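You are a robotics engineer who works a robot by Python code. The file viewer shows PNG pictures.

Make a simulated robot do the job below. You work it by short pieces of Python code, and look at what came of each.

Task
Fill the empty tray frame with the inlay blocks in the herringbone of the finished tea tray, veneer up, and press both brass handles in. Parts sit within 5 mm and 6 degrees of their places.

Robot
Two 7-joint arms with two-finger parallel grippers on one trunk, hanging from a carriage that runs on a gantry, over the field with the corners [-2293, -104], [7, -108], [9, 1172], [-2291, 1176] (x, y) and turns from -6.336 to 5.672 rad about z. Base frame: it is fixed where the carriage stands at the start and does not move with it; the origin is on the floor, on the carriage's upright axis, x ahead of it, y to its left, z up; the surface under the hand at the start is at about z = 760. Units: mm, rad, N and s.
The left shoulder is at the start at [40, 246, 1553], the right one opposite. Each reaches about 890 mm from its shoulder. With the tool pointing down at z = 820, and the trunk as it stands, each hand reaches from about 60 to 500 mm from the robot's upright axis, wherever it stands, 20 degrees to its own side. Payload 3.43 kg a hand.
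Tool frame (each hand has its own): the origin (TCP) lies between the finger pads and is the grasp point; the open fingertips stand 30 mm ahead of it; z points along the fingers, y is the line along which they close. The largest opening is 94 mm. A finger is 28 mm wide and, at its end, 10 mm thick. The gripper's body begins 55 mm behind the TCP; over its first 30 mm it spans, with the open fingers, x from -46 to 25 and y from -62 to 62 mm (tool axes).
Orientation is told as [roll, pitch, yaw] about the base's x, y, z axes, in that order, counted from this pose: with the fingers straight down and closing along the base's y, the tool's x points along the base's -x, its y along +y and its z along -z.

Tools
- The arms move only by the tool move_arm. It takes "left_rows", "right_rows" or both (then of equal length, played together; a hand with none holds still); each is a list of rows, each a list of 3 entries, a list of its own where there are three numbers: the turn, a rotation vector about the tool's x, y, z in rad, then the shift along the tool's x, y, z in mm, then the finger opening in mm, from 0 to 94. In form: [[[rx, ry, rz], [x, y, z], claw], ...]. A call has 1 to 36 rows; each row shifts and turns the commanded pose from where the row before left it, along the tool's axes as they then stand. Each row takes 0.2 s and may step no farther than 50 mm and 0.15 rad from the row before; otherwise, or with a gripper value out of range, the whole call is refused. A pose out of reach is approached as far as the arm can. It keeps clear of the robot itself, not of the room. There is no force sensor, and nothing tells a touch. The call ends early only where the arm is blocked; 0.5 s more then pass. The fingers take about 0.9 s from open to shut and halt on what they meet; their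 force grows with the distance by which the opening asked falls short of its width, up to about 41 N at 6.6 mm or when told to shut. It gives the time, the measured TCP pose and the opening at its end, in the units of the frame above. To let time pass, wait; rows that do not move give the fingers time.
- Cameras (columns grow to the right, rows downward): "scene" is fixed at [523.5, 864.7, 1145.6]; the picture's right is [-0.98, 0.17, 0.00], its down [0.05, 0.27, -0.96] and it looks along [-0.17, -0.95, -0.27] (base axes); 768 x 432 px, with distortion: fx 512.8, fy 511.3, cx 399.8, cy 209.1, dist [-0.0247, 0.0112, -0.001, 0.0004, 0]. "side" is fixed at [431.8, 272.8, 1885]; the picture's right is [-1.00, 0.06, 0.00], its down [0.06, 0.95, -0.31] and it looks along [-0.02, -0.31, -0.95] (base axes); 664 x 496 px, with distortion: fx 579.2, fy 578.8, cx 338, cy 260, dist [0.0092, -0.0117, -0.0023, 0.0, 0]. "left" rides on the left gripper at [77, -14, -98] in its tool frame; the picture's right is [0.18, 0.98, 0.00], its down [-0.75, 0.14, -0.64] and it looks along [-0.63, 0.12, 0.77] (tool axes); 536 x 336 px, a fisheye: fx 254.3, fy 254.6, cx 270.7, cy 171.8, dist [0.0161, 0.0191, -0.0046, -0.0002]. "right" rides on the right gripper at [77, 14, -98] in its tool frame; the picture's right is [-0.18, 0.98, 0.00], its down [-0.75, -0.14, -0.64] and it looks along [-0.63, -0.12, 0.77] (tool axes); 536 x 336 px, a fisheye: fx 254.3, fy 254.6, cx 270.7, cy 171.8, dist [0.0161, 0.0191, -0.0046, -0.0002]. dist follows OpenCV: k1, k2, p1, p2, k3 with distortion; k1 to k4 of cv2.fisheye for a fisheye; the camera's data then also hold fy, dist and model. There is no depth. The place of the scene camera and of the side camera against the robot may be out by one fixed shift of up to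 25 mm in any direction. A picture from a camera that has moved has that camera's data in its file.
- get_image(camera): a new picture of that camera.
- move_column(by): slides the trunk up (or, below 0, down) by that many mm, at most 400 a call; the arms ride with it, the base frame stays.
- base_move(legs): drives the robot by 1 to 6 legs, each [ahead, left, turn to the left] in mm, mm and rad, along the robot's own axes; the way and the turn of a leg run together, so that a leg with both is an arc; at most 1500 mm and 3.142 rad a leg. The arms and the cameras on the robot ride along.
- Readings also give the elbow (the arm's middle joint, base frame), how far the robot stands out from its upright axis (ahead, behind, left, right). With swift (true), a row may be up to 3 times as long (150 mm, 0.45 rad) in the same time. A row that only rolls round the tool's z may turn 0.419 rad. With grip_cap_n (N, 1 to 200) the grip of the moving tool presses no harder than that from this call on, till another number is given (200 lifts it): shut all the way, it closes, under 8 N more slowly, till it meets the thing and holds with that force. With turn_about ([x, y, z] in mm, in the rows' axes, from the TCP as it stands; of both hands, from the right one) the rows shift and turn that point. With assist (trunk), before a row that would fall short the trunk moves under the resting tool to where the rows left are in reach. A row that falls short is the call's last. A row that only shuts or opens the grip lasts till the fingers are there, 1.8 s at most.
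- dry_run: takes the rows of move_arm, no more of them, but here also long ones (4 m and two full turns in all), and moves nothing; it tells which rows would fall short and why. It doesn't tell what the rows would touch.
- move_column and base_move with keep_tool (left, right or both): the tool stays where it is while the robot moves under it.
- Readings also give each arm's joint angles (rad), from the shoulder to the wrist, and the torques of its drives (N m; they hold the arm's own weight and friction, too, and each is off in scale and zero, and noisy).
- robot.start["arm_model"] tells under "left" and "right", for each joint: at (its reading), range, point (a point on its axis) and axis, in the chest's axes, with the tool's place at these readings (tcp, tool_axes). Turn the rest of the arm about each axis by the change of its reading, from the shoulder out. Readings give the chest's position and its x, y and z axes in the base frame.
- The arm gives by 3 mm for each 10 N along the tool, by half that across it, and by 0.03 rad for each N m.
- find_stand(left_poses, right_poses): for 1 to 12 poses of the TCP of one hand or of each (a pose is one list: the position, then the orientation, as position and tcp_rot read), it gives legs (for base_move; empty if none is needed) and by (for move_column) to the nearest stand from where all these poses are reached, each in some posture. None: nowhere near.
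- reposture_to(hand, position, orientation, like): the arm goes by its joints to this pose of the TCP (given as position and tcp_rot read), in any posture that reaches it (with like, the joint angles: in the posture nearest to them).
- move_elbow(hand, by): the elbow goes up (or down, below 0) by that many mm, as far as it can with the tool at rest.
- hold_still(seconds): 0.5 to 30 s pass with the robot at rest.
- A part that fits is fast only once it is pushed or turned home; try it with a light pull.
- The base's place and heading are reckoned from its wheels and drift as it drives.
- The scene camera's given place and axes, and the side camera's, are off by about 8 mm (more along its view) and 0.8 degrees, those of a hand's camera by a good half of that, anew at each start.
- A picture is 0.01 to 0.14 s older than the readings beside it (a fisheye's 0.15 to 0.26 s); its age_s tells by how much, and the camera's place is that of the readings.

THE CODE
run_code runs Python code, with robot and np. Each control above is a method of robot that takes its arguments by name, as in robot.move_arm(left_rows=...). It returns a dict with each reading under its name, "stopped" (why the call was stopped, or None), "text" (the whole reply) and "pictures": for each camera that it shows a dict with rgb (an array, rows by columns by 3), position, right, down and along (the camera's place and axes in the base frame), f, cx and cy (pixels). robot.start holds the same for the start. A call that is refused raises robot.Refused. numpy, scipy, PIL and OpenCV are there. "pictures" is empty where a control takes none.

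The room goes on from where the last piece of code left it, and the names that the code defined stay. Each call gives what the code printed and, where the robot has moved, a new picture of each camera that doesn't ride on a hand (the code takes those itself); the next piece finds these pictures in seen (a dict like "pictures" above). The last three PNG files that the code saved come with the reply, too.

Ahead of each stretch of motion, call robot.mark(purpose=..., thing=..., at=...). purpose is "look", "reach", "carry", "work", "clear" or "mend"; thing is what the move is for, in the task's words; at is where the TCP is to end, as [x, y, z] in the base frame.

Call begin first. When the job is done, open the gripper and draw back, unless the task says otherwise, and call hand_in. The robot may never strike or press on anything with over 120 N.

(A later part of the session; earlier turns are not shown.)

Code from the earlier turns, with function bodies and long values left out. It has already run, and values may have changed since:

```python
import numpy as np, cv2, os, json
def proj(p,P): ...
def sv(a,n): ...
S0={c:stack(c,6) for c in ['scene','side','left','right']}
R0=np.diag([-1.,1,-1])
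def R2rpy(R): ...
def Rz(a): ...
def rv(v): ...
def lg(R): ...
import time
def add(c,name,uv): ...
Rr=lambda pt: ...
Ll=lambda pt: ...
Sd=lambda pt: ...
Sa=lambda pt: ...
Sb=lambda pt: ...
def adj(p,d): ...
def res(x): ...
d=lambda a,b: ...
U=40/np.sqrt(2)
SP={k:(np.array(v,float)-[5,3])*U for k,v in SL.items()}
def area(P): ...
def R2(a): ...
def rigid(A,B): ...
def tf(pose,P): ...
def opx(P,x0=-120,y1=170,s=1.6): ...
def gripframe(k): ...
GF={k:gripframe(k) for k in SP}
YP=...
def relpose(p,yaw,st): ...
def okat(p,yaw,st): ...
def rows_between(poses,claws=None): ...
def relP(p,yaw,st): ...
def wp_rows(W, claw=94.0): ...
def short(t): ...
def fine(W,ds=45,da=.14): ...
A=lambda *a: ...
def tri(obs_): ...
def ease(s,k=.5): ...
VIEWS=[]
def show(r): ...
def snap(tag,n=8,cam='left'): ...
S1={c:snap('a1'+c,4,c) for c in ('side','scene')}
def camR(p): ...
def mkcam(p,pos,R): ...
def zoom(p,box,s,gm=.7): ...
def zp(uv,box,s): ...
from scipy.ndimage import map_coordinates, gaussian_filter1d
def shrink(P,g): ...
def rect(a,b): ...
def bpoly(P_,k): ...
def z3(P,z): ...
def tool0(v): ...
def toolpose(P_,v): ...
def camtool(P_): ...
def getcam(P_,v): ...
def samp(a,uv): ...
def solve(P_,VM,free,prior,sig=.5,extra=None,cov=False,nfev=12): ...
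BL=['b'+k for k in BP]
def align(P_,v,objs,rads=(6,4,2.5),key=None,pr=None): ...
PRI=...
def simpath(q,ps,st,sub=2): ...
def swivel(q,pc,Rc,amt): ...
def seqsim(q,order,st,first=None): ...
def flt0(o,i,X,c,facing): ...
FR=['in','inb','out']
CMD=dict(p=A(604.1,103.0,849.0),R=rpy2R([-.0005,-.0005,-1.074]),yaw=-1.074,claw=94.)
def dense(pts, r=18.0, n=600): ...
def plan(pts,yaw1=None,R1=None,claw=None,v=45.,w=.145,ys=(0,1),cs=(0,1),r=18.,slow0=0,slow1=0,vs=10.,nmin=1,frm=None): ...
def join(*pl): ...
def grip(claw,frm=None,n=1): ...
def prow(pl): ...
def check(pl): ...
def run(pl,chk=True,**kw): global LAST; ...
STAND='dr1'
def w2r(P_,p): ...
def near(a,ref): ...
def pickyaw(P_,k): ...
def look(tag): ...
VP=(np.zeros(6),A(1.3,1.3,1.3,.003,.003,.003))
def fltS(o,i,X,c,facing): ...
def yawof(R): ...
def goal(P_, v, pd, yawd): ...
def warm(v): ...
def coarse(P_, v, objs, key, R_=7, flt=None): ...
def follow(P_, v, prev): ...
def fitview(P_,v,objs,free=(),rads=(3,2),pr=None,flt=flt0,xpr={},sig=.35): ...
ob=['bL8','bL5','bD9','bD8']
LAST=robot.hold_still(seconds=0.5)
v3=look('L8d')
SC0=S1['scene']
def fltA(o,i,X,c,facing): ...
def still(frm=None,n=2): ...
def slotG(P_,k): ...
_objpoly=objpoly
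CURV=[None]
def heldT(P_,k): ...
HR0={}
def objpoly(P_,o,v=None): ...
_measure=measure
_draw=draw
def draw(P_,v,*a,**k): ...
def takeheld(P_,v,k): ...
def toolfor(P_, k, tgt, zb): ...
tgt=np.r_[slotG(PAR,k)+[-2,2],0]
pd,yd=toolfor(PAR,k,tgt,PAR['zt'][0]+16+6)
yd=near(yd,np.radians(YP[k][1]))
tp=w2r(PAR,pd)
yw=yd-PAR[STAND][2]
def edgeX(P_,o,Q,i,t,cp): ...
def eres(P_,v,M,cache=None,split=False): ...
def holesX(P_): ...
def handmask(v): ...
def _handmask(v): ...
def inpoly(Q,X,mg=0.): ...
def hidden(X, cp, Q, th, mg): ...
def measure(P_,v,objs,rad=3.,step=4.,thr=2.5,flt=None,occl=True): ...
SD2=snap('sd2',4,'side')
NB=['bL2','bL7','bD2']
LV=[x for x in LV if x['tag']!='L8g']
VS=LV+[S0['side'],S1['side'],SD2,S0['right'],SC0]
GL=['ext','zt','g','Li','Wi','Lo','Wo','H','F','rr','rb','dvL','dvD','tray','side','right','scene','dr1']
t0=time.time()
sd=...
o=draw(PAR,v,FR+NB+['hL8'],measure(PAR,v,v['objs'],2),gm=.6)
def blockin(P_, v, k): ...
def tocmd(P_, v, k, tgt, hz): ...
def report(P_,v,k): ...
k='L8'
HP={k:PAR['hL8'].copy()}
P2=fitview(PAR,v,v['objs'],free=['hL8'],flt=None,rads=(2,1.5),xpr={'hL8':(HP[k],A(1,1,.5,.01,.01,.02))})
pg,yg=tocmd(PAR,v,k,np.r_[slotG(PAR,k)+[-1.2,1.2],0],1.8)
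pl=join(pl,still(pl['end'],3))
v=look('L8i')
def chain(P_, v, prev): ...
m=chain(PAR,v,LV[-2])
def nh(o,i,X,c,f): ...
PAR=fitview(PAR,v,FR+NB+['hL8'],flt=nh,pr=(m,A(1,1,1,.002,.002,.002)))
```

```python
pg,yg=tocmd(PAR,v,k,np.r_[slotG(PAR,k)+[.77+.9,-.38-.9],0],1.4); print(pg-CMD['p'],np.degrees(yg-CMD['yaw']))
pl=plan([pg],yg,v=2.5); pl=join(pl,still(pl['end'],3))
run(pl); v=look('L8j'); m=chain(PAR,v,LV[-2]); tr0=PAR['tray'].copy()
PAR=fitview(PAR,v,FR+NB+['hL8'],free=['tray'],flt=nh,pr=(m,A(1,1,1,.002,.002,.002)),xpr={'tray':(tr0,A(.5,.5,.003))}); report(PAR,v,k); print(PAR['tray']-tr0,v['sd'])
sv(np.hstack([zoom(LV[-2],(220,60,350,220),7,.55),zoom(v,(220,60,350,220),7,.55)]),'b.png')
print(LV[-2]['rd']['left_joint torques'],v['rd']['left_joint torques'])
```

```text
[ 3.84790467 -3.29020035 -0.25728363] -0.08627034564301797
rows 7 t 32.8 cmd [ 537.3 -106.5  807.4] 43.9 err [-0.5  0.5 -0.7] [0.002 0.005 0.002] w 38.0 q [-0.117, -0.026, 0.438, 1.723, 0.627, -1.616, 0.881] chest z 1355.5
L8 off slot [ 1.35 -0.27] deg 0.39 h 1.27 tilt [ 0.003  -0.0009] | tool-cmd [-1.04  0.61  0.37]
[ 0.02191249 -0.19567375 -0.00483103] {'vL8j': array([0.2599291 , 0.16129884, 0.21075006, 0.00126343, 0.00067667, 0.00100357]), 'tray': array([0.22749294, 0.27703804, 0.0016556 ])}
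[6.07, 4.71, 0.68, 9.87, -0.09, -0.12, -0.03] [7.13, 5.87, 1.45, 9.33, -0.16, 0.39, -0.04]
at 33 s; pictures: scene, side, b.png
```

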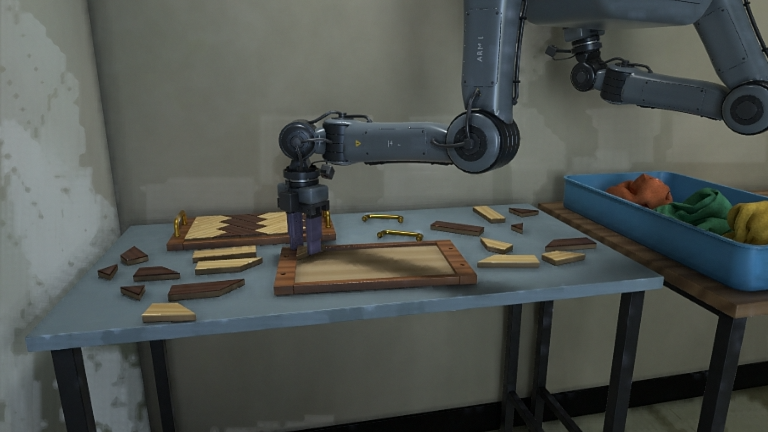

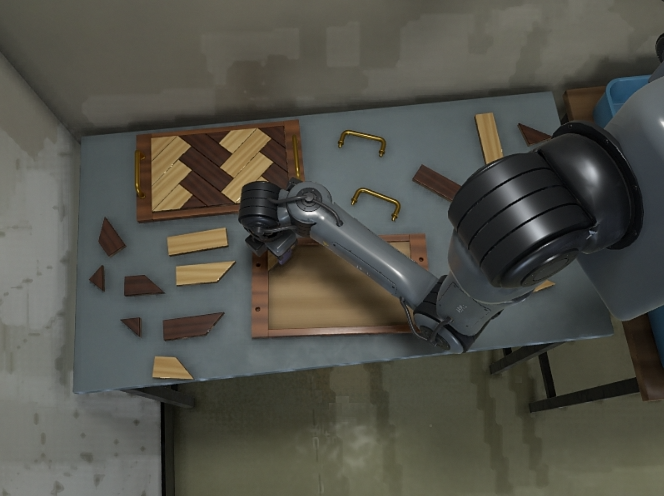

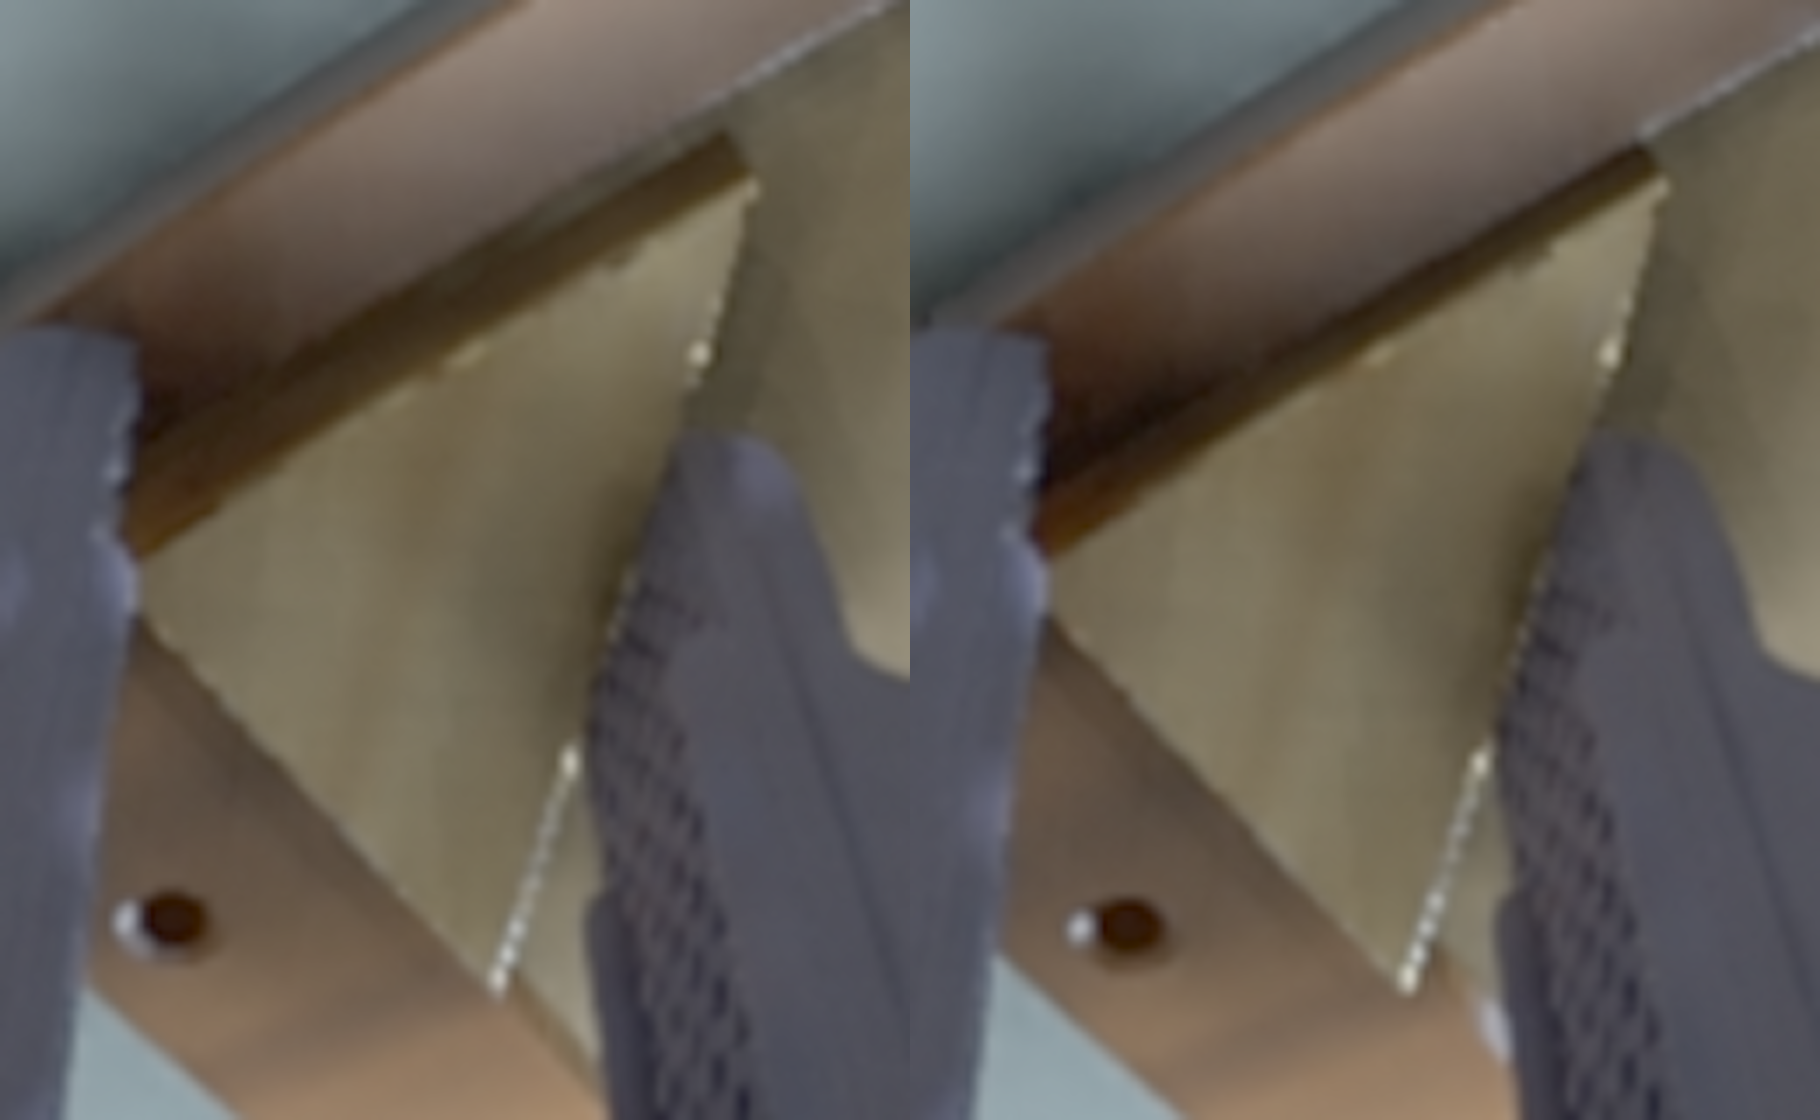

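```python
PLACED=[]; 
def setdown(k,v):
    b,h,_=blockin(PAR,v,k); PAR['p'+k]=b.copy(); PLACED.append(k); BL.remove('b'+k); PRI['p'+k]=(b.copy(),A(1,1,.02))
def opening(k): return 52. if GF[k][2]>35 else 42.
def hoverplan(k,frm,zup,yw=None):
    tp=w2r(PAR,np.r_[PAR['b'+k][:2],PAR['zt'][0]+12+30+9]); yw=pickyaw(PAR,k)-PAR[STAND][2] if yw is None else yw
    op=opening(k); op=frm['claw'] if 0<=frm['claw']-op<3.5 else op
    pl=plan([np.r_[frm['p'][:2],zup],np.r_[tp[:2],zup],tp],yw,claw=op,cs=(.3,1),ys=(.08,.92),slow0=4,slow1=5,r=14,frm=frm)
    return join(pl,still(pl['end'],3)),tp
def release(k,v,nxt,zup=832):
    op=max(opening(nxt),LAST['left_gripper_width']+8)
    g_=grip(op); pl,tp=hoverplan(nxt,g_['end'],zup); t=check(pl)
    if 'every row' not in t: print(t); return False
    robot.mark(purpose='clear',thing=NAME[k],at=[float(x) for x in CMD['p']+[0,0,15]])
    run(g_,chk=False); setdown(k,v); w=look(k+'r'); chain(PAR,w,v)
    robot.mark(purpose='reach',thing=NAME[nxt],at=[float(x) for x in tp-[0,0,12]])
    run(pl,chk=False); return True
def nm(k):
    ar=round(area(SP[k])); return {800:'small %s triangle',1600:'large %s triangle',2400:'short %s mitred',4000:'long %s mitred',4800:'full-length %s'}[ar]%('light' if k[0]=='L' else 'dark')+' inlay block'
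NAME={k:nm(k) for k in SP}
from scipy.optimize import linprog
def contacts():
    C=[]
    for a_ in SP:
        for b_ in SP:
            if a_>=b_: continue
            Pa,Pb=SP[a_],SP[b_]
            for i in range(len(Pa)):
                p,q=Pa[i],Pa[(i+1)%len(Pa)]; e=(q-p)/np.linalg.norm(q-p); n=A(e[1],-e[0])
                for j in range(len(Pb)):
                    r_,s_=Pb[j],Pb[(j+1)%len(Pb)]
                    if abs((r_-p)@n)<.01 and abs((s_-p)@n)<.01:
                        lo=max(0,min((r_-p)@e,(s_-p)@e)); hi=min((q-p)@e,max((r_-p)@e,(s_-p)@e))
                        if hi-lo>1: C.append((a_,b_,n,p+e*lo,p+e*hi))
    return C
CT=contacts(); print(len(CT))
def slack(obj,g=None,ma=None,mb=None):
    g=PAR['g'][0] if g is None else g; sc=PAR['sc'][0]; ks=list(SP); Am=[];bm=[]
    Li=PAR['Li'][0] if ma is None else 5*U*sc+ma; Wi=PAR['Wi'][0] if mb is None else 3*U*sc+mb
    for a_,b_,n,_,_ in CT:
        r=np.zeros(34); r[2*ks.index(a_):2*ks.index(a_)+2]=n; r[2*ks.index(b_):2*ks.index(b_)+2]=-n; Am.append(r); bm.append(2*g)
    for i,k_ in enumerate(ks):
        Q=shrink(SP[k_]*sc,g)
        for d,lim in ((0,Li),(1,Wi)):
            for sg in(1,-1):
                r=np.zeros(34); r[2*i+d]=sg; Am.append(r); bm.append(lim-(sg*Q[:,d]).max())
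    s=linprog(-np.concatenate([obj(k_) for k_ in ks]),Am,bm,bounds=(None,None)); return {k_:s.x[2*i:2*i+2].round(2).tolist() for i,k_ in enumerate(ks)}
print(slack(lambda k_:A(1,0)))
ok_=release('L8',v,'L7'); v=look('L7a'); sv(draw(PAR,v,BL+FR+['pL8']),'a.png'); sv(zoom(LV[-2],(200,60,370,220),7,.55),'b.png')
```

```text
31
{'D1': [4.89, 0.38], 'D2': [4.48, 0.78], 'D3': [3.52, 0.06], 'D4': [3.96, -0.38], 'L1': [4.08, 0.38], 'L2': [2.83, -0.06], 'L3': [2.71, 0.06], 'L4': [2.27, -0.38], 'D5': [2.27, -0.38], 'D6': [1.46, -0.38], 'D7': [2.02, -0.06], 'D8': [1.58, 0.38], 'D9': [2.39, 0.38], 'L5': [1.18, -0.03], 'L6': [0.77, 0.38], 'L7': [0.77, -0.5], 'L8': [0.77, -0.38]}
rows 1 t 33.6 cmd [ 537.3 -106.5  807.4] 43.9 err [-0.4 -0.5  0.1] [0.001 0.004 0.002] w 52.0 q [-0.115, -0.024, 0.44, 1.719, 0.627, -1.616, 0.881] chest z 1355.5
rows 12 t 36.1 cmd [686.7 -68.9 811.7] 2.3 err [0.5 1.5 2.4] [ 0.002 -0.003  0.   ] w 52.0 q [0.145, 0.155, 0.803, 1.37, 0.201, -1.578, 0.208] chest z 1355.5
at 36 s; pictures: scene, side, a.png, b.png
```

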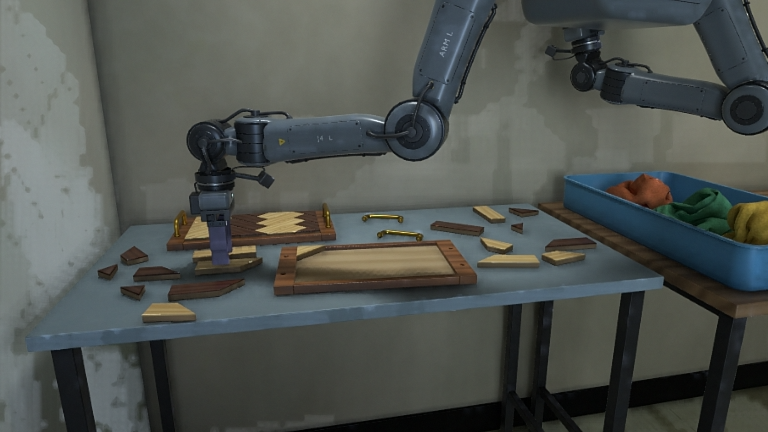

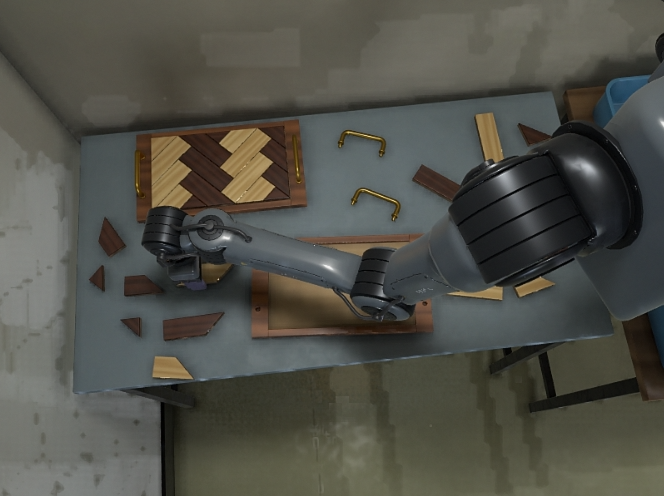

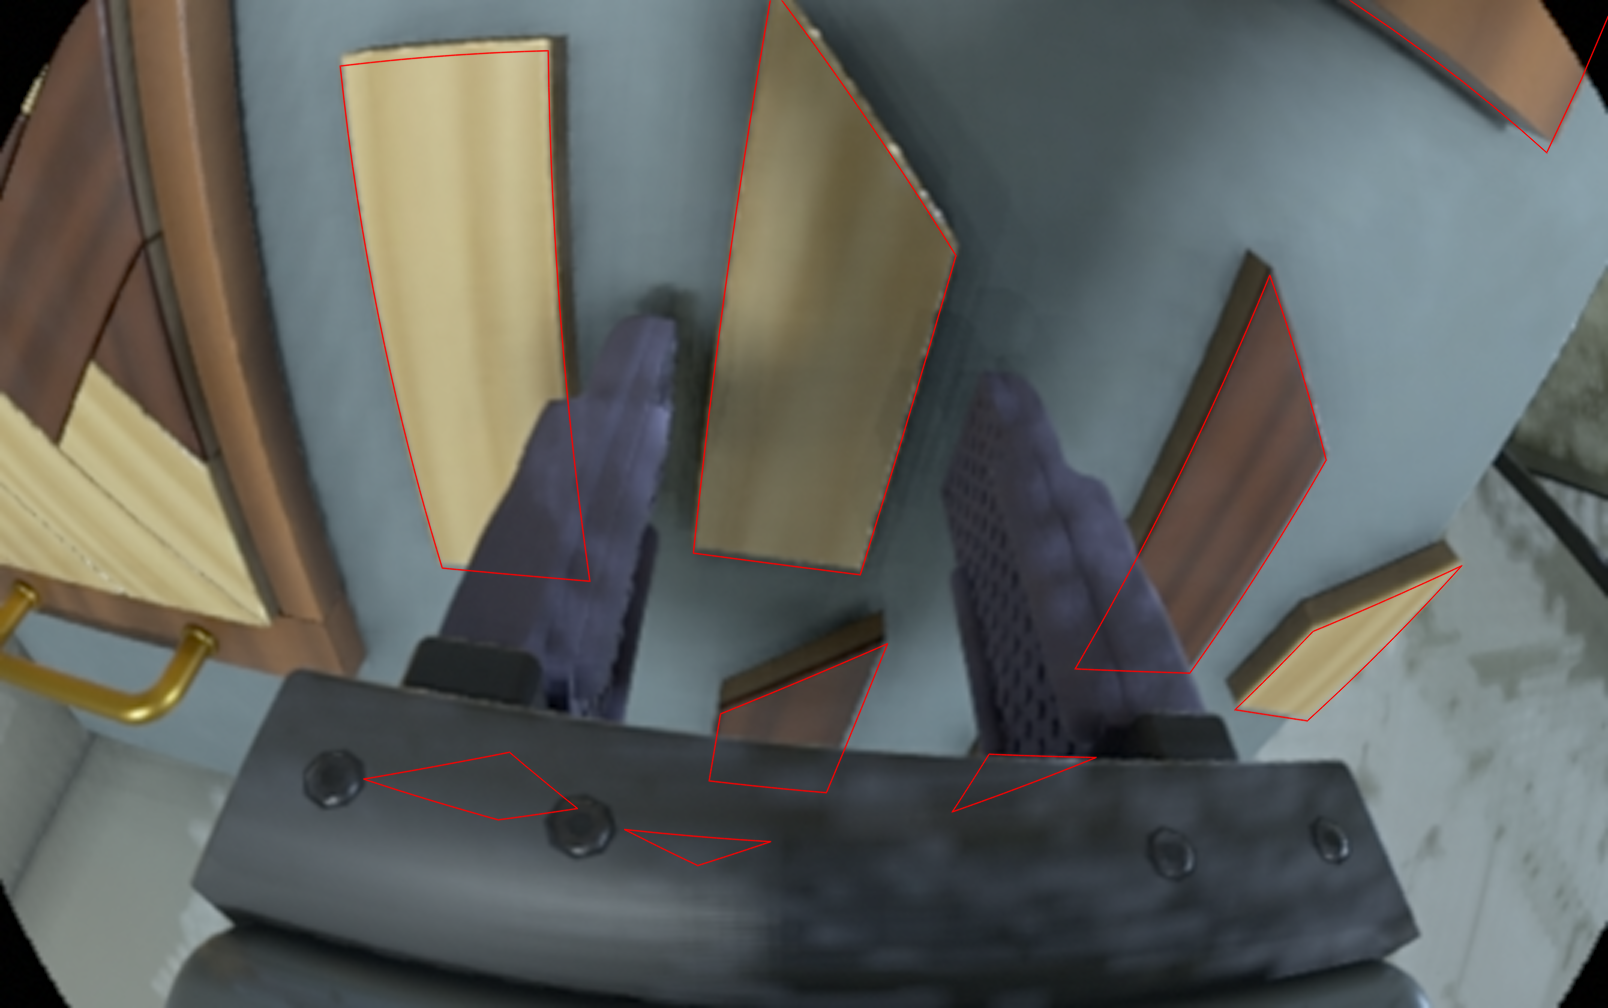

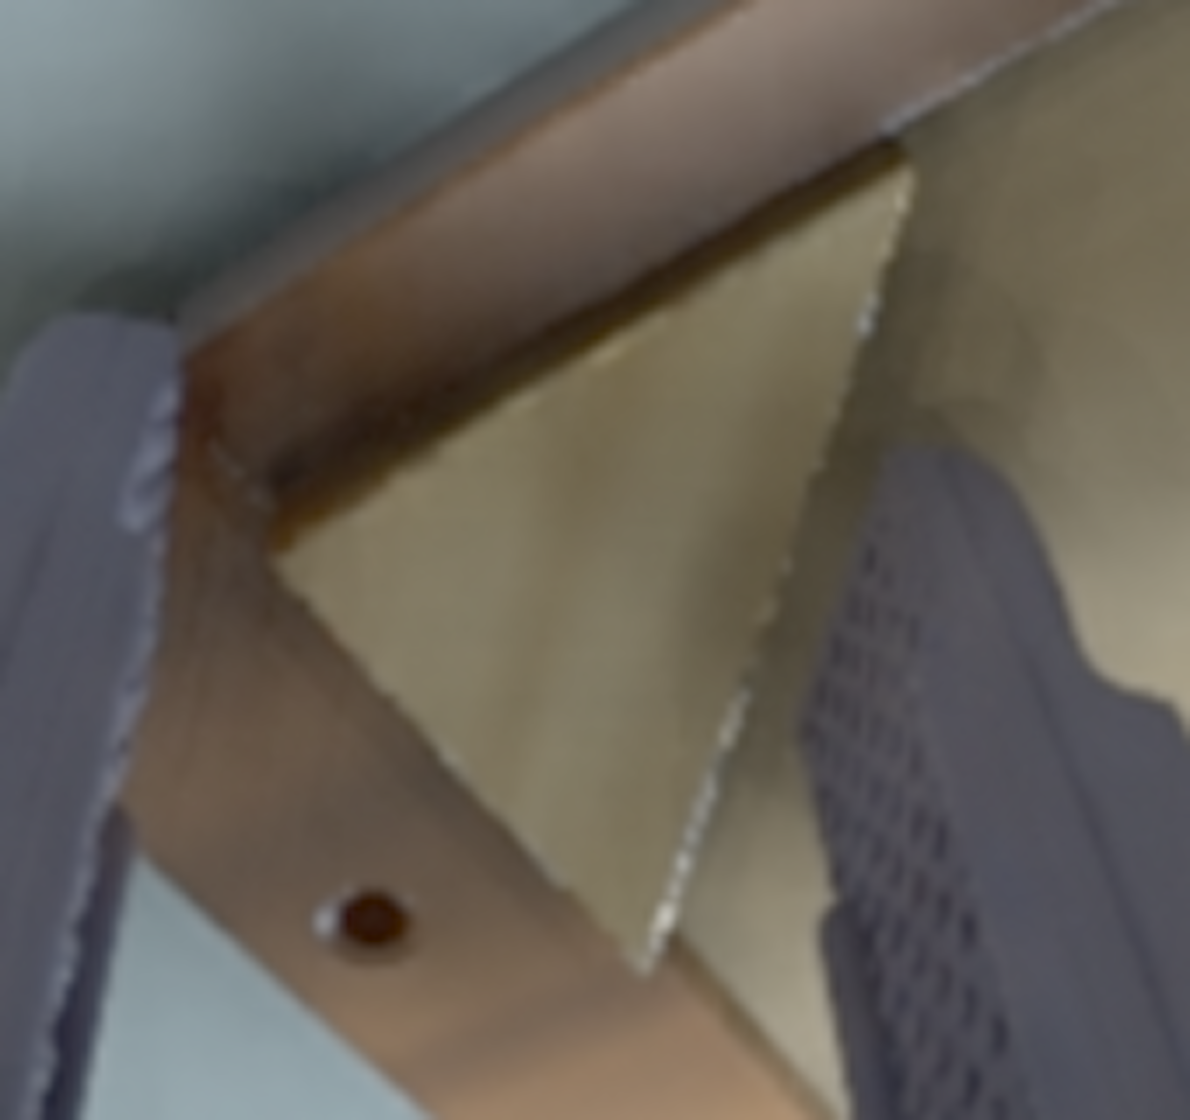

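```python
def visible(P_,v,objs,maxd=260):
    c=getcam(P_,v); D=handmask(v); out=[]
    for o in objs:
        Q=objpoly(P_,o,v); X=np.concatenate([np.linspace(Q[i],Q[(i+1)%len(Q)],8) for i in range(len(Q))]); uv=proj(c,X)
        ok=(uv[:,0]>3)&(uv[:,0]<532)&(uv[:,1]>3)&(uv[:,1]<332)&((X-c['position'])@c['along']>5); ok[ok]=D[np.round(uv[ok,1]).astype(int),np.round(uv[ok,0]).astype(int)]>3
        if ok.sum()>=4 and np.linalg.norm(X[ok]-c['position'],axis=1).min()<maxd: out.append(o)
    return out
VPK=(np.zeros(6),A(2,2,2,.002,.002,.004))
def fitpick(v,k,init=True):
    global PAR
    ob=visible(PAR,v,BL); key='v'+v['tag']
    if init:
        PAR=coarse(PAR,v,ob,key,5); PAR=fitview(PAR,v,ob,flt=None,rads=(5,3),pr=VPK)
    PAR=fitview(PAR,v,ob,free=ob,flt=None,rads=(2,1.5),pr=VPK,xpr={o:(PAR[o].copy(),A(.3,.3,.006)) for o in ob}); v['objs']=ob
    r=eres(PAR,v,v['M'],split=True); p,R=toolpose(PAR,v)
    print(k,'seen',{o:(len(x),round(float(np.median(np.abs(x))),2)) for o,x in r.items()},'tool-cmd',(w2r(PAR,p)-v['cmd']['p']).round(2),'rpy',R2rpy(R)[:2].round(4),'sd z',v['sd'][key][2].round(2))
def descend_grip(v,k,depth,cap=15,shift=(0,0)):
    global PAR
    yd=near(pickyaw(PAR,k),v['cmd']['yaw']); b=PAR['b'+k]
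    pg,yg=goal(PAR,v,np.r_[b[:2]+R2(yd)@np.array(shift,float),PAR['zt'][0]+12-depth+30],yd); print('move',(pg-CMD['p']).round(2),round(np.degrees(yg-CMD['yaw']),2))
    pl=plan([np.r_[pg[:2],pg[2]+7],pg],yg,ys=(0,.5),v=6,r=4); pl=join(pl,still(pl['end'],1)); pl=join(pl,grip(0,pl['end']))
    run(pl,grip_cap_n=cap); w=look(k+'g'); m=chain(PAR,w,v); ob=v['objs']
    PAR=fitview(PAR,w,ob,free=['b'+k],flt=None,rads=(4,2.5,1.5),pr=(m,A(1,1,1,.002,.002,.003)),xpr={'b'+k:(PAR['b'+k].copy(),A(2,2,.05))}); w['objs']=ob
    takeheld(PAR,w,k); print('block moved',(PAR['b'+k]-b).round(3),'res',np.median(np.abs(eres(PAR,w,w['M']))).round(2),'tool-cmd',(w2r(PAR,toolpose(PAR,w)[0])-w['cmd']['p']).round(2))
    return w
k='L7'; fitpick(v,k); sv(draw(PAR,v,v['objs'],v['M'],s=2.5),'a.png')
```

```text
L7 seen {'bL7': (87, 0.2), 'bL5': (44, 0.1), 'bD8': (54, 0.16), 'bL2': (64, 0.11), 'bD3': (23, 0.05)} tool-cmd [1.32 0.73 2.46] rpy [-0.0021 -0.0042] sd z 0.13
at 36 s; pictures: a.png
```

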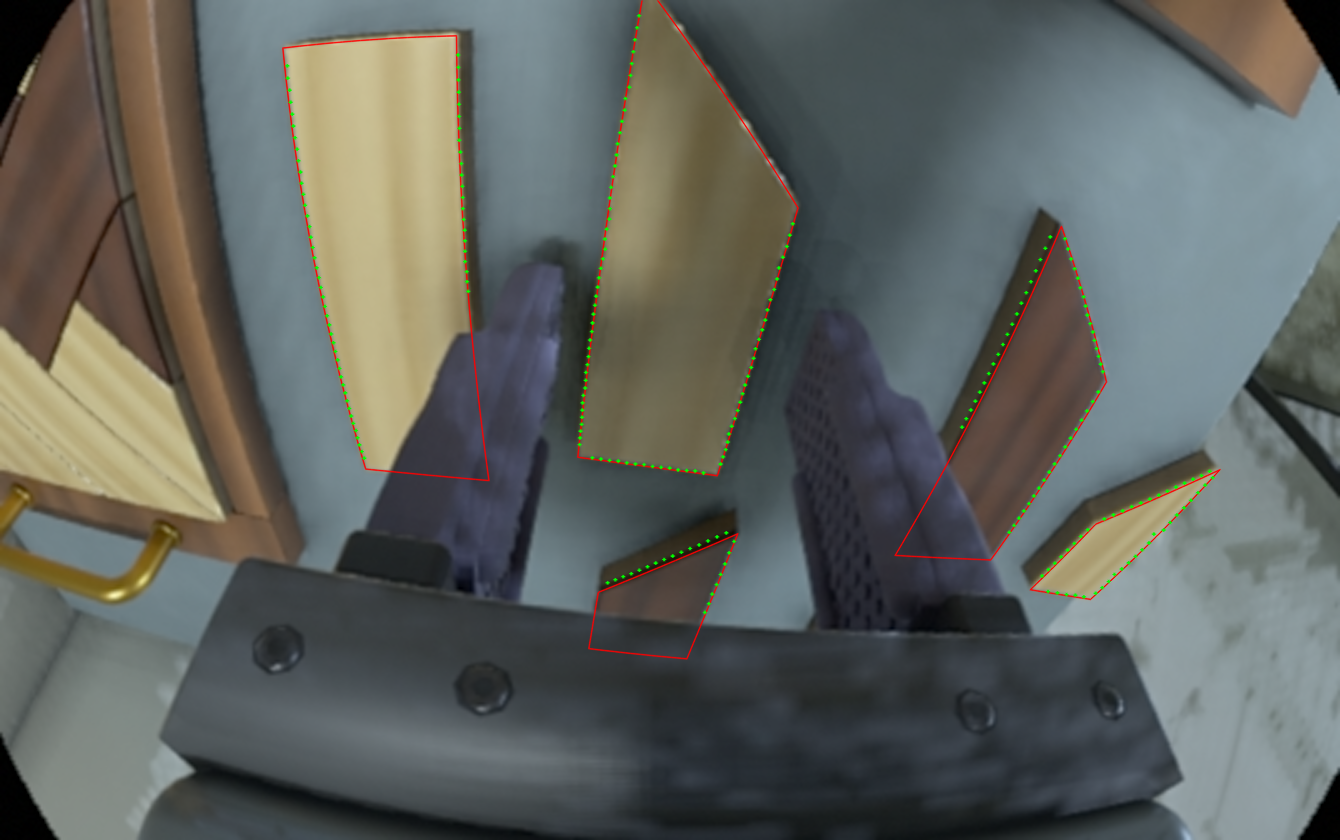

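```python
import inspect
def measure(P_,v,objs,rad=3.,step=4.,thr=2.5,flt=None,occl=True):
    CURV[0]=v; c=getcam(P_,v); cp=c['position']; D=handmask(v); h,w=D.shape; M={}; offs=np.arange(-rad-2.5,rad+2.51,.25)
    PQ={o:objpoly(P_,o) for o in objs if o!='holes'}
    OC={o:Q for o,Q in PQ.items() if o[0] in 'ph'}
    if 'in' in objs or 'out' in objs or any(o[0]=='p' for o in objs): OC['out']=objpoly(P_,'out')
    for o,Q in PQ.items():
        out=[]
        for i in range(len(Q)):
            a,b=Q[i],Q[(i+1)%len(Q)]; L=np.linalg.norm(b-a); e=(b-a)/L; no=np.array([e[1],-e[0],0]); facing=no@(cp-a)
            if (o[0] in 'BH' or o=='outb') and facing<=0: continue
            if o=='inb' and facing>=-8: continue
            if o in('in','out') and facing>-3: continue
            lp=np.linalg.norm(np.diff(proj(c,np.linspace(a,b,6)),axis=0),axis=1).sum(); n=int(np.clip(lp/step,2,120)); mg=min(.25,max(4/L,3/max(lp,1)))
            t=np.linspace(mg,1-mg,n); X=edgeX(P_,o,Q,np.full(n,i),t,cp); uv=proj(c,X); tg=proj(c,X+e*.5)-uv; tg/=np.linalg.norm(tg,axis=1)[:,None]
            nn=np.stack([tg[:,1],-tg[:,0]],1); dn=((proj(c,X+no*.5)-uv)*nn).sum(1); nn*=np.sign(dn)[:,None]; pxmm=np.abs(dn)*2
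            ok=(uv[:,0]>3)&(uv[:,0]<w-4)&(uv[:,1]>3)&(uv[:,1]<h-4)&((X-cp)@c['along']>5)
            ok[ok]=D[np.round(uv[ok,1]).astype(int),np.round(uv[ok,0]).astype(int)]>rad*.5+1.5
            if o[0] in 'bph' and facing>0 and o[1]=='D':
                ok&=np.abs(((proj(c,X-[0,0,10])-uv)*nn).sum(1))>3.5
            seam=np.zeros(n,bool)
            if occl and ok.any():
                for o2,Q2 in OC.items():
                    if o2==o or (o2=='out' and o[0]!='b'): continue
                    if o[0]=='p' and o2[0]=='p': seam|=inpoly(Q2,X+no*3,0.); continue
                    ok&=~hidden(X,cp,Q2,12,2.5 if (o2[0]=='h' or o in('in','inb')) else -.5)
            ok&=~seam
            if flt is not None and ok.any(): ok&=flt(o,i,X,c,facing)
            for j in np.where(ok)[0]:
                G=uv[j]+offs[:,None,None]*nn[j]+np.array([-1.5,-.5,.5,1.5])[None,:,None]*tg[j]
                pr=samp(v['rgbf'],G).mean(1); gr=gaussian_filter1d(pr,2.,axis=0,order=1,mode='nearest')*4
                s_=np.linalg.norm(gr,axis=1)
                if o[0]=='b' and o[1]=='L': s_=s_*((gr@A(1,.3,-.6))<0)
                elif o[0] in'ph' and o[1]=='L': s_=s_*(gr.sum(1)<0)
                elif o[0] in'bph' and o[1]=='D': s_=s_*((gr@A(-.2,.8,.5))>0)
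                elif o=='inb': s_=s_*(gr.sum(1)<0)
                elif o=='in': s_=s_*((gr@A(-.5,1,.2))>0)
                elif o=='out': s_=s_*((gr@A(-1,.3,1))>0)
                sw=s_*np.exp(-.5*(offs/(rad*1.2))**2); sw[np.abs(offs)>rad]=-1; m=int(np.argmax(sw))
                while 0<m<len(offs)-1 and max(s_[m-1],s_[m+1])>s_[m]: m+=1 if s_[m+1]>s_[m-1] else -1
                if s_[m]<thr or abs(offs[m])>rad+.5 or min(s_[m-1],s_[m+1])<=0: continue
                dd=.5*(s_[m-1]-s_[m+1])/(s_[m-1]-2*s_[m]+s_[m+1]-1e-9)
                out.append((i,t[j],uv[j]+nn[j]*(offs[m]+dd*.25),nn[j],facing>0,pxmm[j],s_[m]))
        if out: M[o]={kk:np.array([x[q] for x in out]) for q,kk in enumerate(('i','t','uv','n','fac','k','s'))}
    return M
fitpick(v,k,False)
def edgeres(P_,v,M=None,objs=None):
    M=M or v['M']; r=eres(P_,v,M,split=True)
    for o,m in M.items():
        if objs is None or o in objs: print('  ',o,[(int(i),int((m['i']==i).sum()),'F' if m['fac'][m['i']==i][0] else 's',round(float(np.median((r[o]/m['k'])[m['i']==i])),2)) for i in np.unique(m['i'])])
edgeres(PAR,v)
w=descend_grip(v,k,3.8); edgeres(PAR,w); sv(draw(PAR,w,w['objs'],w['M'],s=5,box=(130,0,400,240),gm=.6),'a.png')
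```

```text
L7 seen {'bL7': (114, 0.21), 'bL5': (44, 0.09), 'bD8': (53, 0.15), 'bL2': (82, 0.15), 'bD3': (23, 0.04)} tool-cmd [1.81 0.77 2.16] rpy [-0.001  -0.0023] sd z 0.11
   bL7 [(0, 47, 's', 0.1), (1, 14, 's', 0.29), (2, 28, 's', 0.07), (3, 25, 'F', 0.04)]
   bL5 [(0, 13, 'F', -0.14), (1, 8, 'F', 0.06), (2, 5, 's', -0.16), (3, 18, 's', -0.07)]
   bD8 [(0, 20, 'F', -0.15), (2, 17, 's', -0.16), (3, 16, 's', -0.02)]
   bL2 [(0, 17, 'F', -0.02), (1, 43, 's', -0.11), (3, 22, 'F', -0.12)]
   bD3 [(0, 15, 'F', 0.0), (3, 8, 's', 0.01)]
move [ -2.08  -0.51 -14.96] -0.26
rows 6 t 39.1 cmd [684.6 -69.4 796.7] 2.1 err [-0.2 -1.2  1.3] [-0.002 -0.003 -0.003] w 38.2 q [0.15, 0.148, 0.808, 1.328, 0.194, -1.536, 0.202] chest z 1355.5
held L7 [-1.2   0.19 25.28] depth 4.72
block moved [ 0.004 -0.122  0.002] res 0.14 tool-cmd [0.62 0.43 1.24]
   bL7 [(0, 24, 's', 0.04), (1, 14, 's', 1.22), (2, 15, 's', 0.03), (3, 30, 'F', 0.03)]
   bL5 [(0, 14, 'F', 0.14), (1, 9, 'F', -0.05), (3, 17, 's', -0.0)]
   bD8 [(0, 25, 'F', -0.3), (2, 20, 's', -0.2), (3, 16, 's', -0.01)]
   bL2 [(0, 18, 'F', 0.01), (1, 45, 's', -0.09), (2, 2, 's', 0.3), (3, 26, 'F', -0.18)]
   bD3 [(0, 9, 'F', -0.03), (3, 3, 's', -0.04)]
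at 39 s; pictures: scene, side, a.png
```

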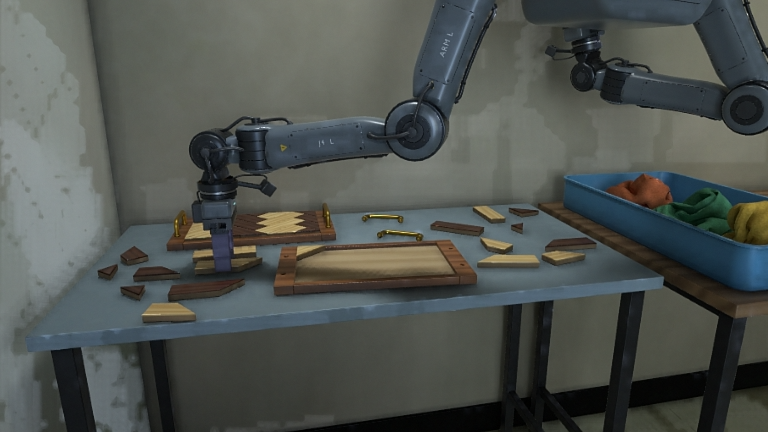

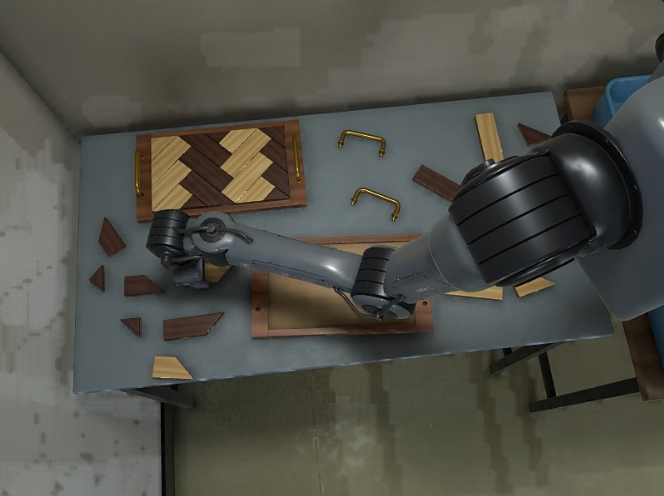

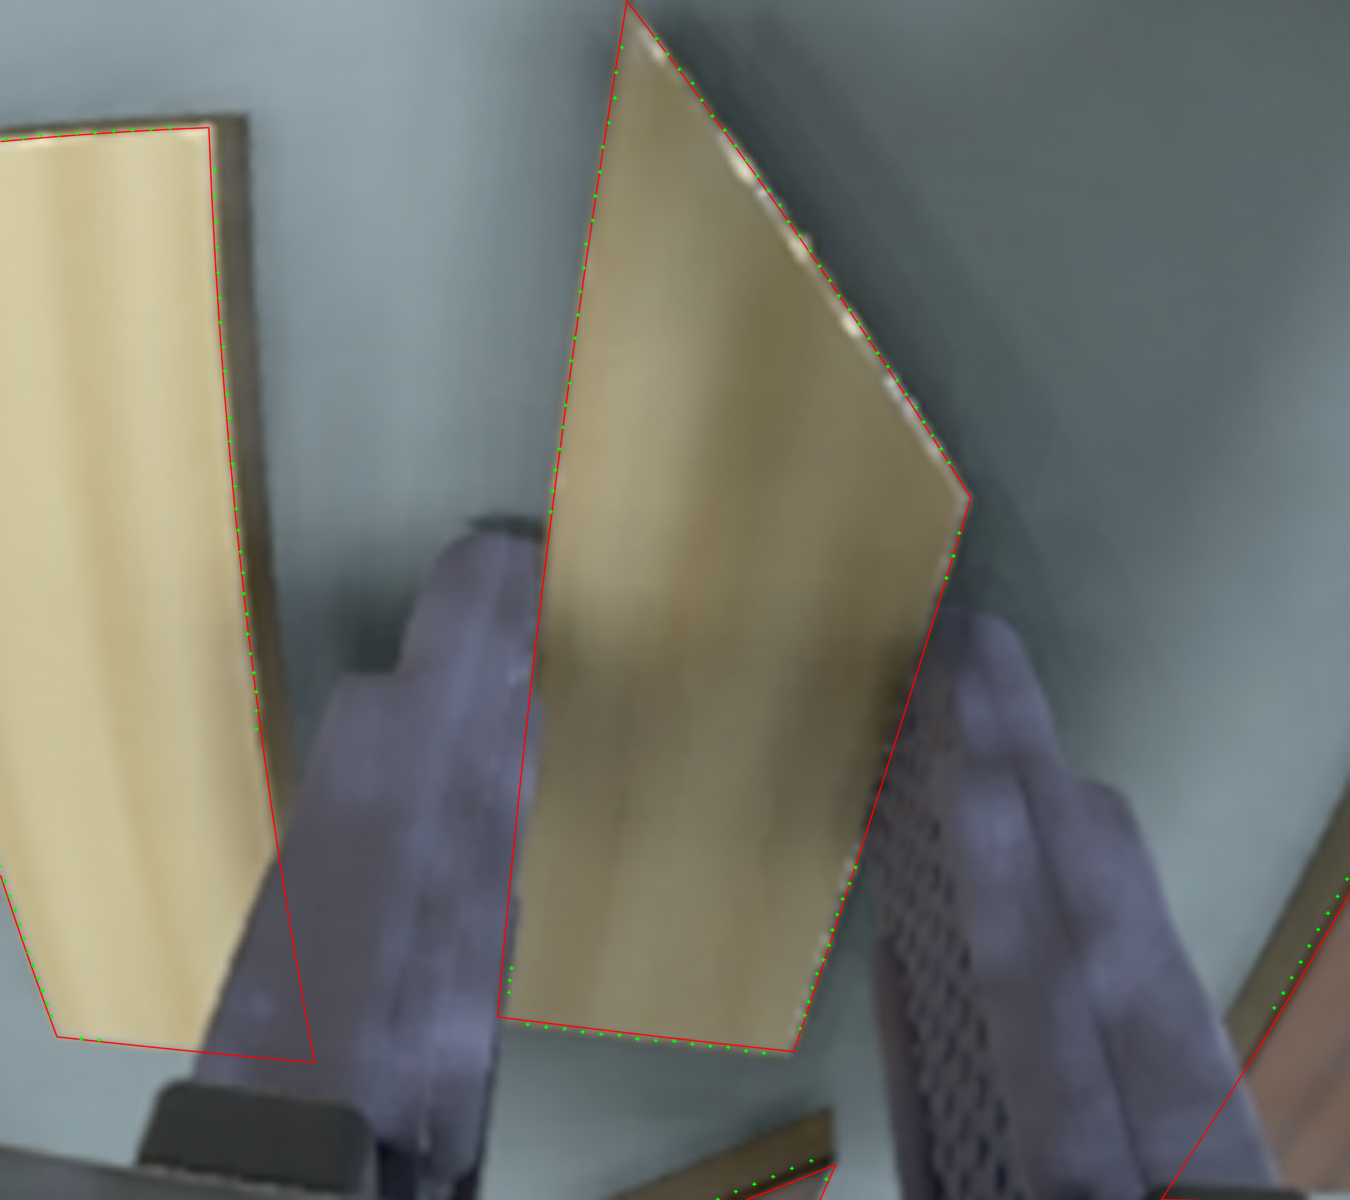

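```python
PAR['intr']=np.zeros(5); PRI['intr']=(np.zeros(5),A(2,1,2,2,.01))
def getcam(P_,v):
    if v['cam']!='left': return adj(v,P_[v['cam']])
    p,R=toolpose(P_,v); t,Rc=camtool(P_); c=mkcam(v,p+R@t,R@Rc); d=P_['intr']
    c['f']=c['f']+d[0]; c['fy']=c['fy']+d[0]+d[1]; c['cx']=c['cx']+d[2]; c['cy']=c['cy']+d[3]; c['dist']=c['dist']+[d[4],0,0,0]; return c
byTag=lambda t:[x for x in VIEWS+[S0['left']] if x.get('tag')==t][-1]
trayNow=PAR['tray'].copy(); print(trayNow,tr0)
P2=dict(PAR); P2['tray']=tr0.copy()
BL0=['b'+k_ for k_ in SP]
VS=[byTag(t) for t in('a0','a1','a2','a3','L8a','L8d','L8h','L8i','L7a')]+[S0['side'],S1['side'],SD2,SC0]
byTag('L8i')['objs']=FR+NB+['hL8']
for t in('L8i','L7a'): PRI['v'+t]=VP
GL2=['intr','ext','zt','g','Li','Wi','Lo','Wo','H','F','rr','rb','dvL','dvD','tray','side','scene','dr1']
P2['bL7']=PRI['bL7'][0]*0+PAR['bL7']
VM=[(x,{a:b for a,b in measure(P2,x,x['objs'],1.8,step=6).items() if a[0]!='h'}) for x in VS]
P2,sd=solve(P2,VM,GL2+BL0+['v'+x['tag'] for x in VS if x['cam']=='left'],PRI,cov=True,nfev=10,sig=.35)
print([round(float(np.median(np.abs(eres(P2,x,M)))),2) for x,M in VM])
for k_ in GL2+['v'+x['tag'] for x in VS if x['cam']=='left']: print(k_,P2[k_].round(4),sd[k_].round(3))
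for i in (4,5,8): print(VS[i]['tag']); edgeres(P2,VS[i],VM[i][1])
Q=dict(PAR)
for rad in(2.5,1.5):
    M=measure(Q,w,['hL7'],rad); Q,sd=solve(Q,[(w,M)],['hL7'],{'hL7':(PAR['hL7'],A(2,1,2,.02,.03,.02))},cov=True,sig=.35)
print(Q['hL7'],sd); edgeres(Q,w,M)
```

```text
[410.53608424 -31.73754073  -0.02805184] [410.51417175 -31.54186698  -0.02322081]
[0.09, 0.1, 0.09, 0.08, 0.1, 0.18, 0.11, 0.11, 0.17, 0.09, 0.09, 0.11, 0.15]
intr [ 0.8271  0.5464  0.339   0.4948 -0.003 ] [0.541 0.3   0.666 0.364 0.001]
ext [-4.4272  0.2615 10.753  -0.008   0.0001  0.0052] [0.195 0.195 0.2   0.002 0.002 0.003]
zt [761.1353] [0.686]
g [0.3718] [0.047]
Li [140.4255] [0.247]
Wi [83.9997] [0.161]
Lo [174.0437] [0.299]
Wo [99.2285] [0.208]
H [16.1557] [0.222]
F [9.9553] [0.169]
rr [2.9009] [0.538]
rb [0.9792] [0.28]
dvL [0.9743] [0.14]
dvD [2.4832] [0.135]
tray [412.0527 -31.6012  -0.0249] [1.29  1.125 0.003]
side [  1.6538   2.2332 -17.198    0.0052  -0.0011   0.0014] [2.226 2.597 1.899 0.002 0.002 0.003]
scene [ -2.0287   0.82   -23.2806  -0.0093   0.007   -0.0033] [2.755 1.698 0.914 0.001 0.    0.003]
dr1 [-0.5563 -0.0835 -0.002 ] [1.217 1.234 0.002]
va0 [-0.8691  0.2156  0.7605  0.002   0.0013 -0.0008] [1.003 1.03  0.748 0.002 0.002 0.002]
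va1 [ 0.3557  0.1761 -0.5853  0.0004 -0.0004  0.0001] [0.975 1.025 0.613 0.002 0.001 0.002]
va2 [-0.1132  0.0937  0.4345 -0.0011 -0.001  -0.0073] [0.731 0.834 0.596 0.002 0.001 0.001]
va3 [ 0.1795 -2.2954  2.7809  0.0034 -0.0012  0.0024] [0.646 0.611 0.59  0.002 0.002 0.002]
vL8a [-1.1711 -0.5405  4.5472 -0.0052  0.0019  0.0038] [0.768 0.795 0.564 0.002 0.001 0.002]
vL8d [-1.0031 -0.7669 -1.7365 -0.002   0.0007  0.0018] [0.762 0.786 0.559 0.002 0.001 0.002]
vL8h [ 0.0014  1.7789  0.4734 -0.0035 -0.0011  0.0008] [0.692 0.694 0.538 0.002 0.001 0.001]
vL8i [ 0.005   1.4111  0.2075 -0.0032 -0.0006  0.001 ] [0.696 0.688 0.54  0.002 0.001 0.001]
vL7a [ 0.971  -0.1985 -0.1914  0.0012 -0.0018  0.0022] [0.612 0.591 0.537 0.001 0.002 0.001]
L8a
   bL8 [(0, 14, 'F', 0.15), (1, 11, 's', 0.04), (2, 17, 's', 0.09)]
   bL5 [(0, 12, 's', -0.04), (1, 3, 's', 0.03), (2, 3, 'F', -0.38), (3, 17, 'F', -0.04)]
   bD9 [(0, 5, 's', -0.01), (1, 7, 's', -0.25), (2, 9, 'F', -0.12)]
   bD8 [(0, 5, 's', -0.11), (2, 7, 'F', -0.13), (3, 5, 's', -0.02)]
   bD7 [(0, 2, 'F', 1.32), (2, 2, 's', 0.64)]
   bL3 [(2, 1, 's', 11.02), (3, 1, 'F', 0.11)]
   bD3 [(3, 2, 'F', 0.74)]
   in [(0, 1, 's', -0.81), (1, 15, 's', 0.05)]
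   inb [(0, 12, 's', -0.09)]
   out [(0, 10, 's', 0.02)]
L8d
   bL8 [(0, 18, 'F', 0.08), (1, 13, 's', 0.11), (2, 20, 's', 0.09)]
   bL5 [(0, 14, 's', -0.11), (1, 3, 's', 0.03), (2, 1, 'F', -0.47), (3, 20, 'F', -0.19)]
   bD9 [(0, 4, 's', -0.07), (2, 10, 'F', 0.03)]
   bD8 [(0, 3, 's', -0.5), (2, 6, 'F', -0.25), (3, 4, 's', 0.04)]
   in [(1, 15, 's', 0.52)]
   inb [(0, 9, 's', -0.34)]
   out [(0, 10, 's', -0.37)]
L7a
   bL7 [(0, 31, 's', 0.08), (1, 9, 's', 0.29), (2, 18, 's', 0.11), (3, 16, 'F', 0.09)]
   bL5 [(0, 9, 'F', 0.26), (1, 5, 'F', -0.02), (2, 3, 's', -0.42), (3, 12, 's', 0.37)]
   bD8 [(0, 13, 'F', -0.11), (2, 11, 's', -0.26), (3, 10, 's', -0.09)]
   bL2 [(0, 11, 'F', -0.04), (1, 27, 's', -0.08), (3, 15, 'F', -0.15)]
   bD3 [(0, 10, 'F', 0.05), (3, 5, 's', -0.17)]
[-1.11841667  0.03085789 24.30158637  0.00481702 -0.00394727  0.00326276] {'hL7': array([0.06479302, 0.05152967, 0.25185876, 0.00804557, 0.00482142, 0.0010891 ])}
   hL7 [(0, 21, 's', -0.01), (1, 14, 's', 0.04), (2, 15, 's', -0.02), (3, 30, 'F', 0.01)]
at 39 s; pictures: none, as the robot has not moved
```

```python
SC4=snap('sc4',6,'scene')
box=(185,245,275,282)
sv(np.vstack([zoom(SC0,box,16,.6),zoom(SC4,box,16,.6)]),'a.png')
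for col in (200,205,240,245,252):
    for S_ in (SC0,SC4):
        pr=S_['rgbf'][255:280,col-1:col+2].mean(1).mean(1); print(col,np.round(pr).astype(int).tolist())
```

```text
200 [137, 132, 63, 38, 37, 33, 100, 139, 138, 146, 135, 129, 138, 166, 62, 43, 48, 49, 45, 33, 76, 83, 90, 93, 99]
200 [130, 120, 59, 36, 35, 43, 67, 69, 76, 75, 69, 67, 71, 102, 46, 42, 43, 43, 43, 19, 22, 31, 37, 38, 42]
205 [137, 94, 40, 35, 30, 50, 125, 135, 144, 147, 136, 131, 145, 139, 46, 46, 47, 46, 42, 46, 91, 92, 93, 95, 100]
205 [127, 84, 36, 32, 29, 44, 69, 65, 73, 71, 66, 65, 70, 71, 41, 42, 42, 43, 38, 22, 22, 29, 33, 39, 45]
240 [48, 47, 41, 56, 159, 154, 137, 145, 149, 136, 132, 72, 46, 51, 52, 47, 47, 82, 100, 102, 103, 106, 108, 110, 54]
240 [40, 38, 35, 68, 90, 83, 71, 78, 74, 69, 61, 44, 39, 40, 39, 35, 23, 25, 33, 36, 38, 41, 44, 45, 38]
245 [48, 44, 38, 114, 161, 152, 136, 151, 156, 77, 43, 47, 48, 44, 40, 79, 95, 97, 99, 103, 107, 112, 112, 113, 102]
245 [43, 40, 35, 77, 86, 78, 73, 83, 73, 39, 34, 36, 36, 33, 25, 26, 34, 36, 38, 41, 43, 46, 48, 50, 51]
252 [47, 41, 56, 141, 160, 153, 111, 55, 47, 51, 49, 46, 70, 94, 98, 101, 103, 108, 112, 113, 114, 114, 115, 115, 113]
252 [44, 41, 53, 74, 79, 69, 47, 39, 40, 43, 39, 26, 22, 30, 35, 38, 40, 43, 45, 47, 49, 51, 54, 57, 61]
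at 39 s; pictures: a.png
```

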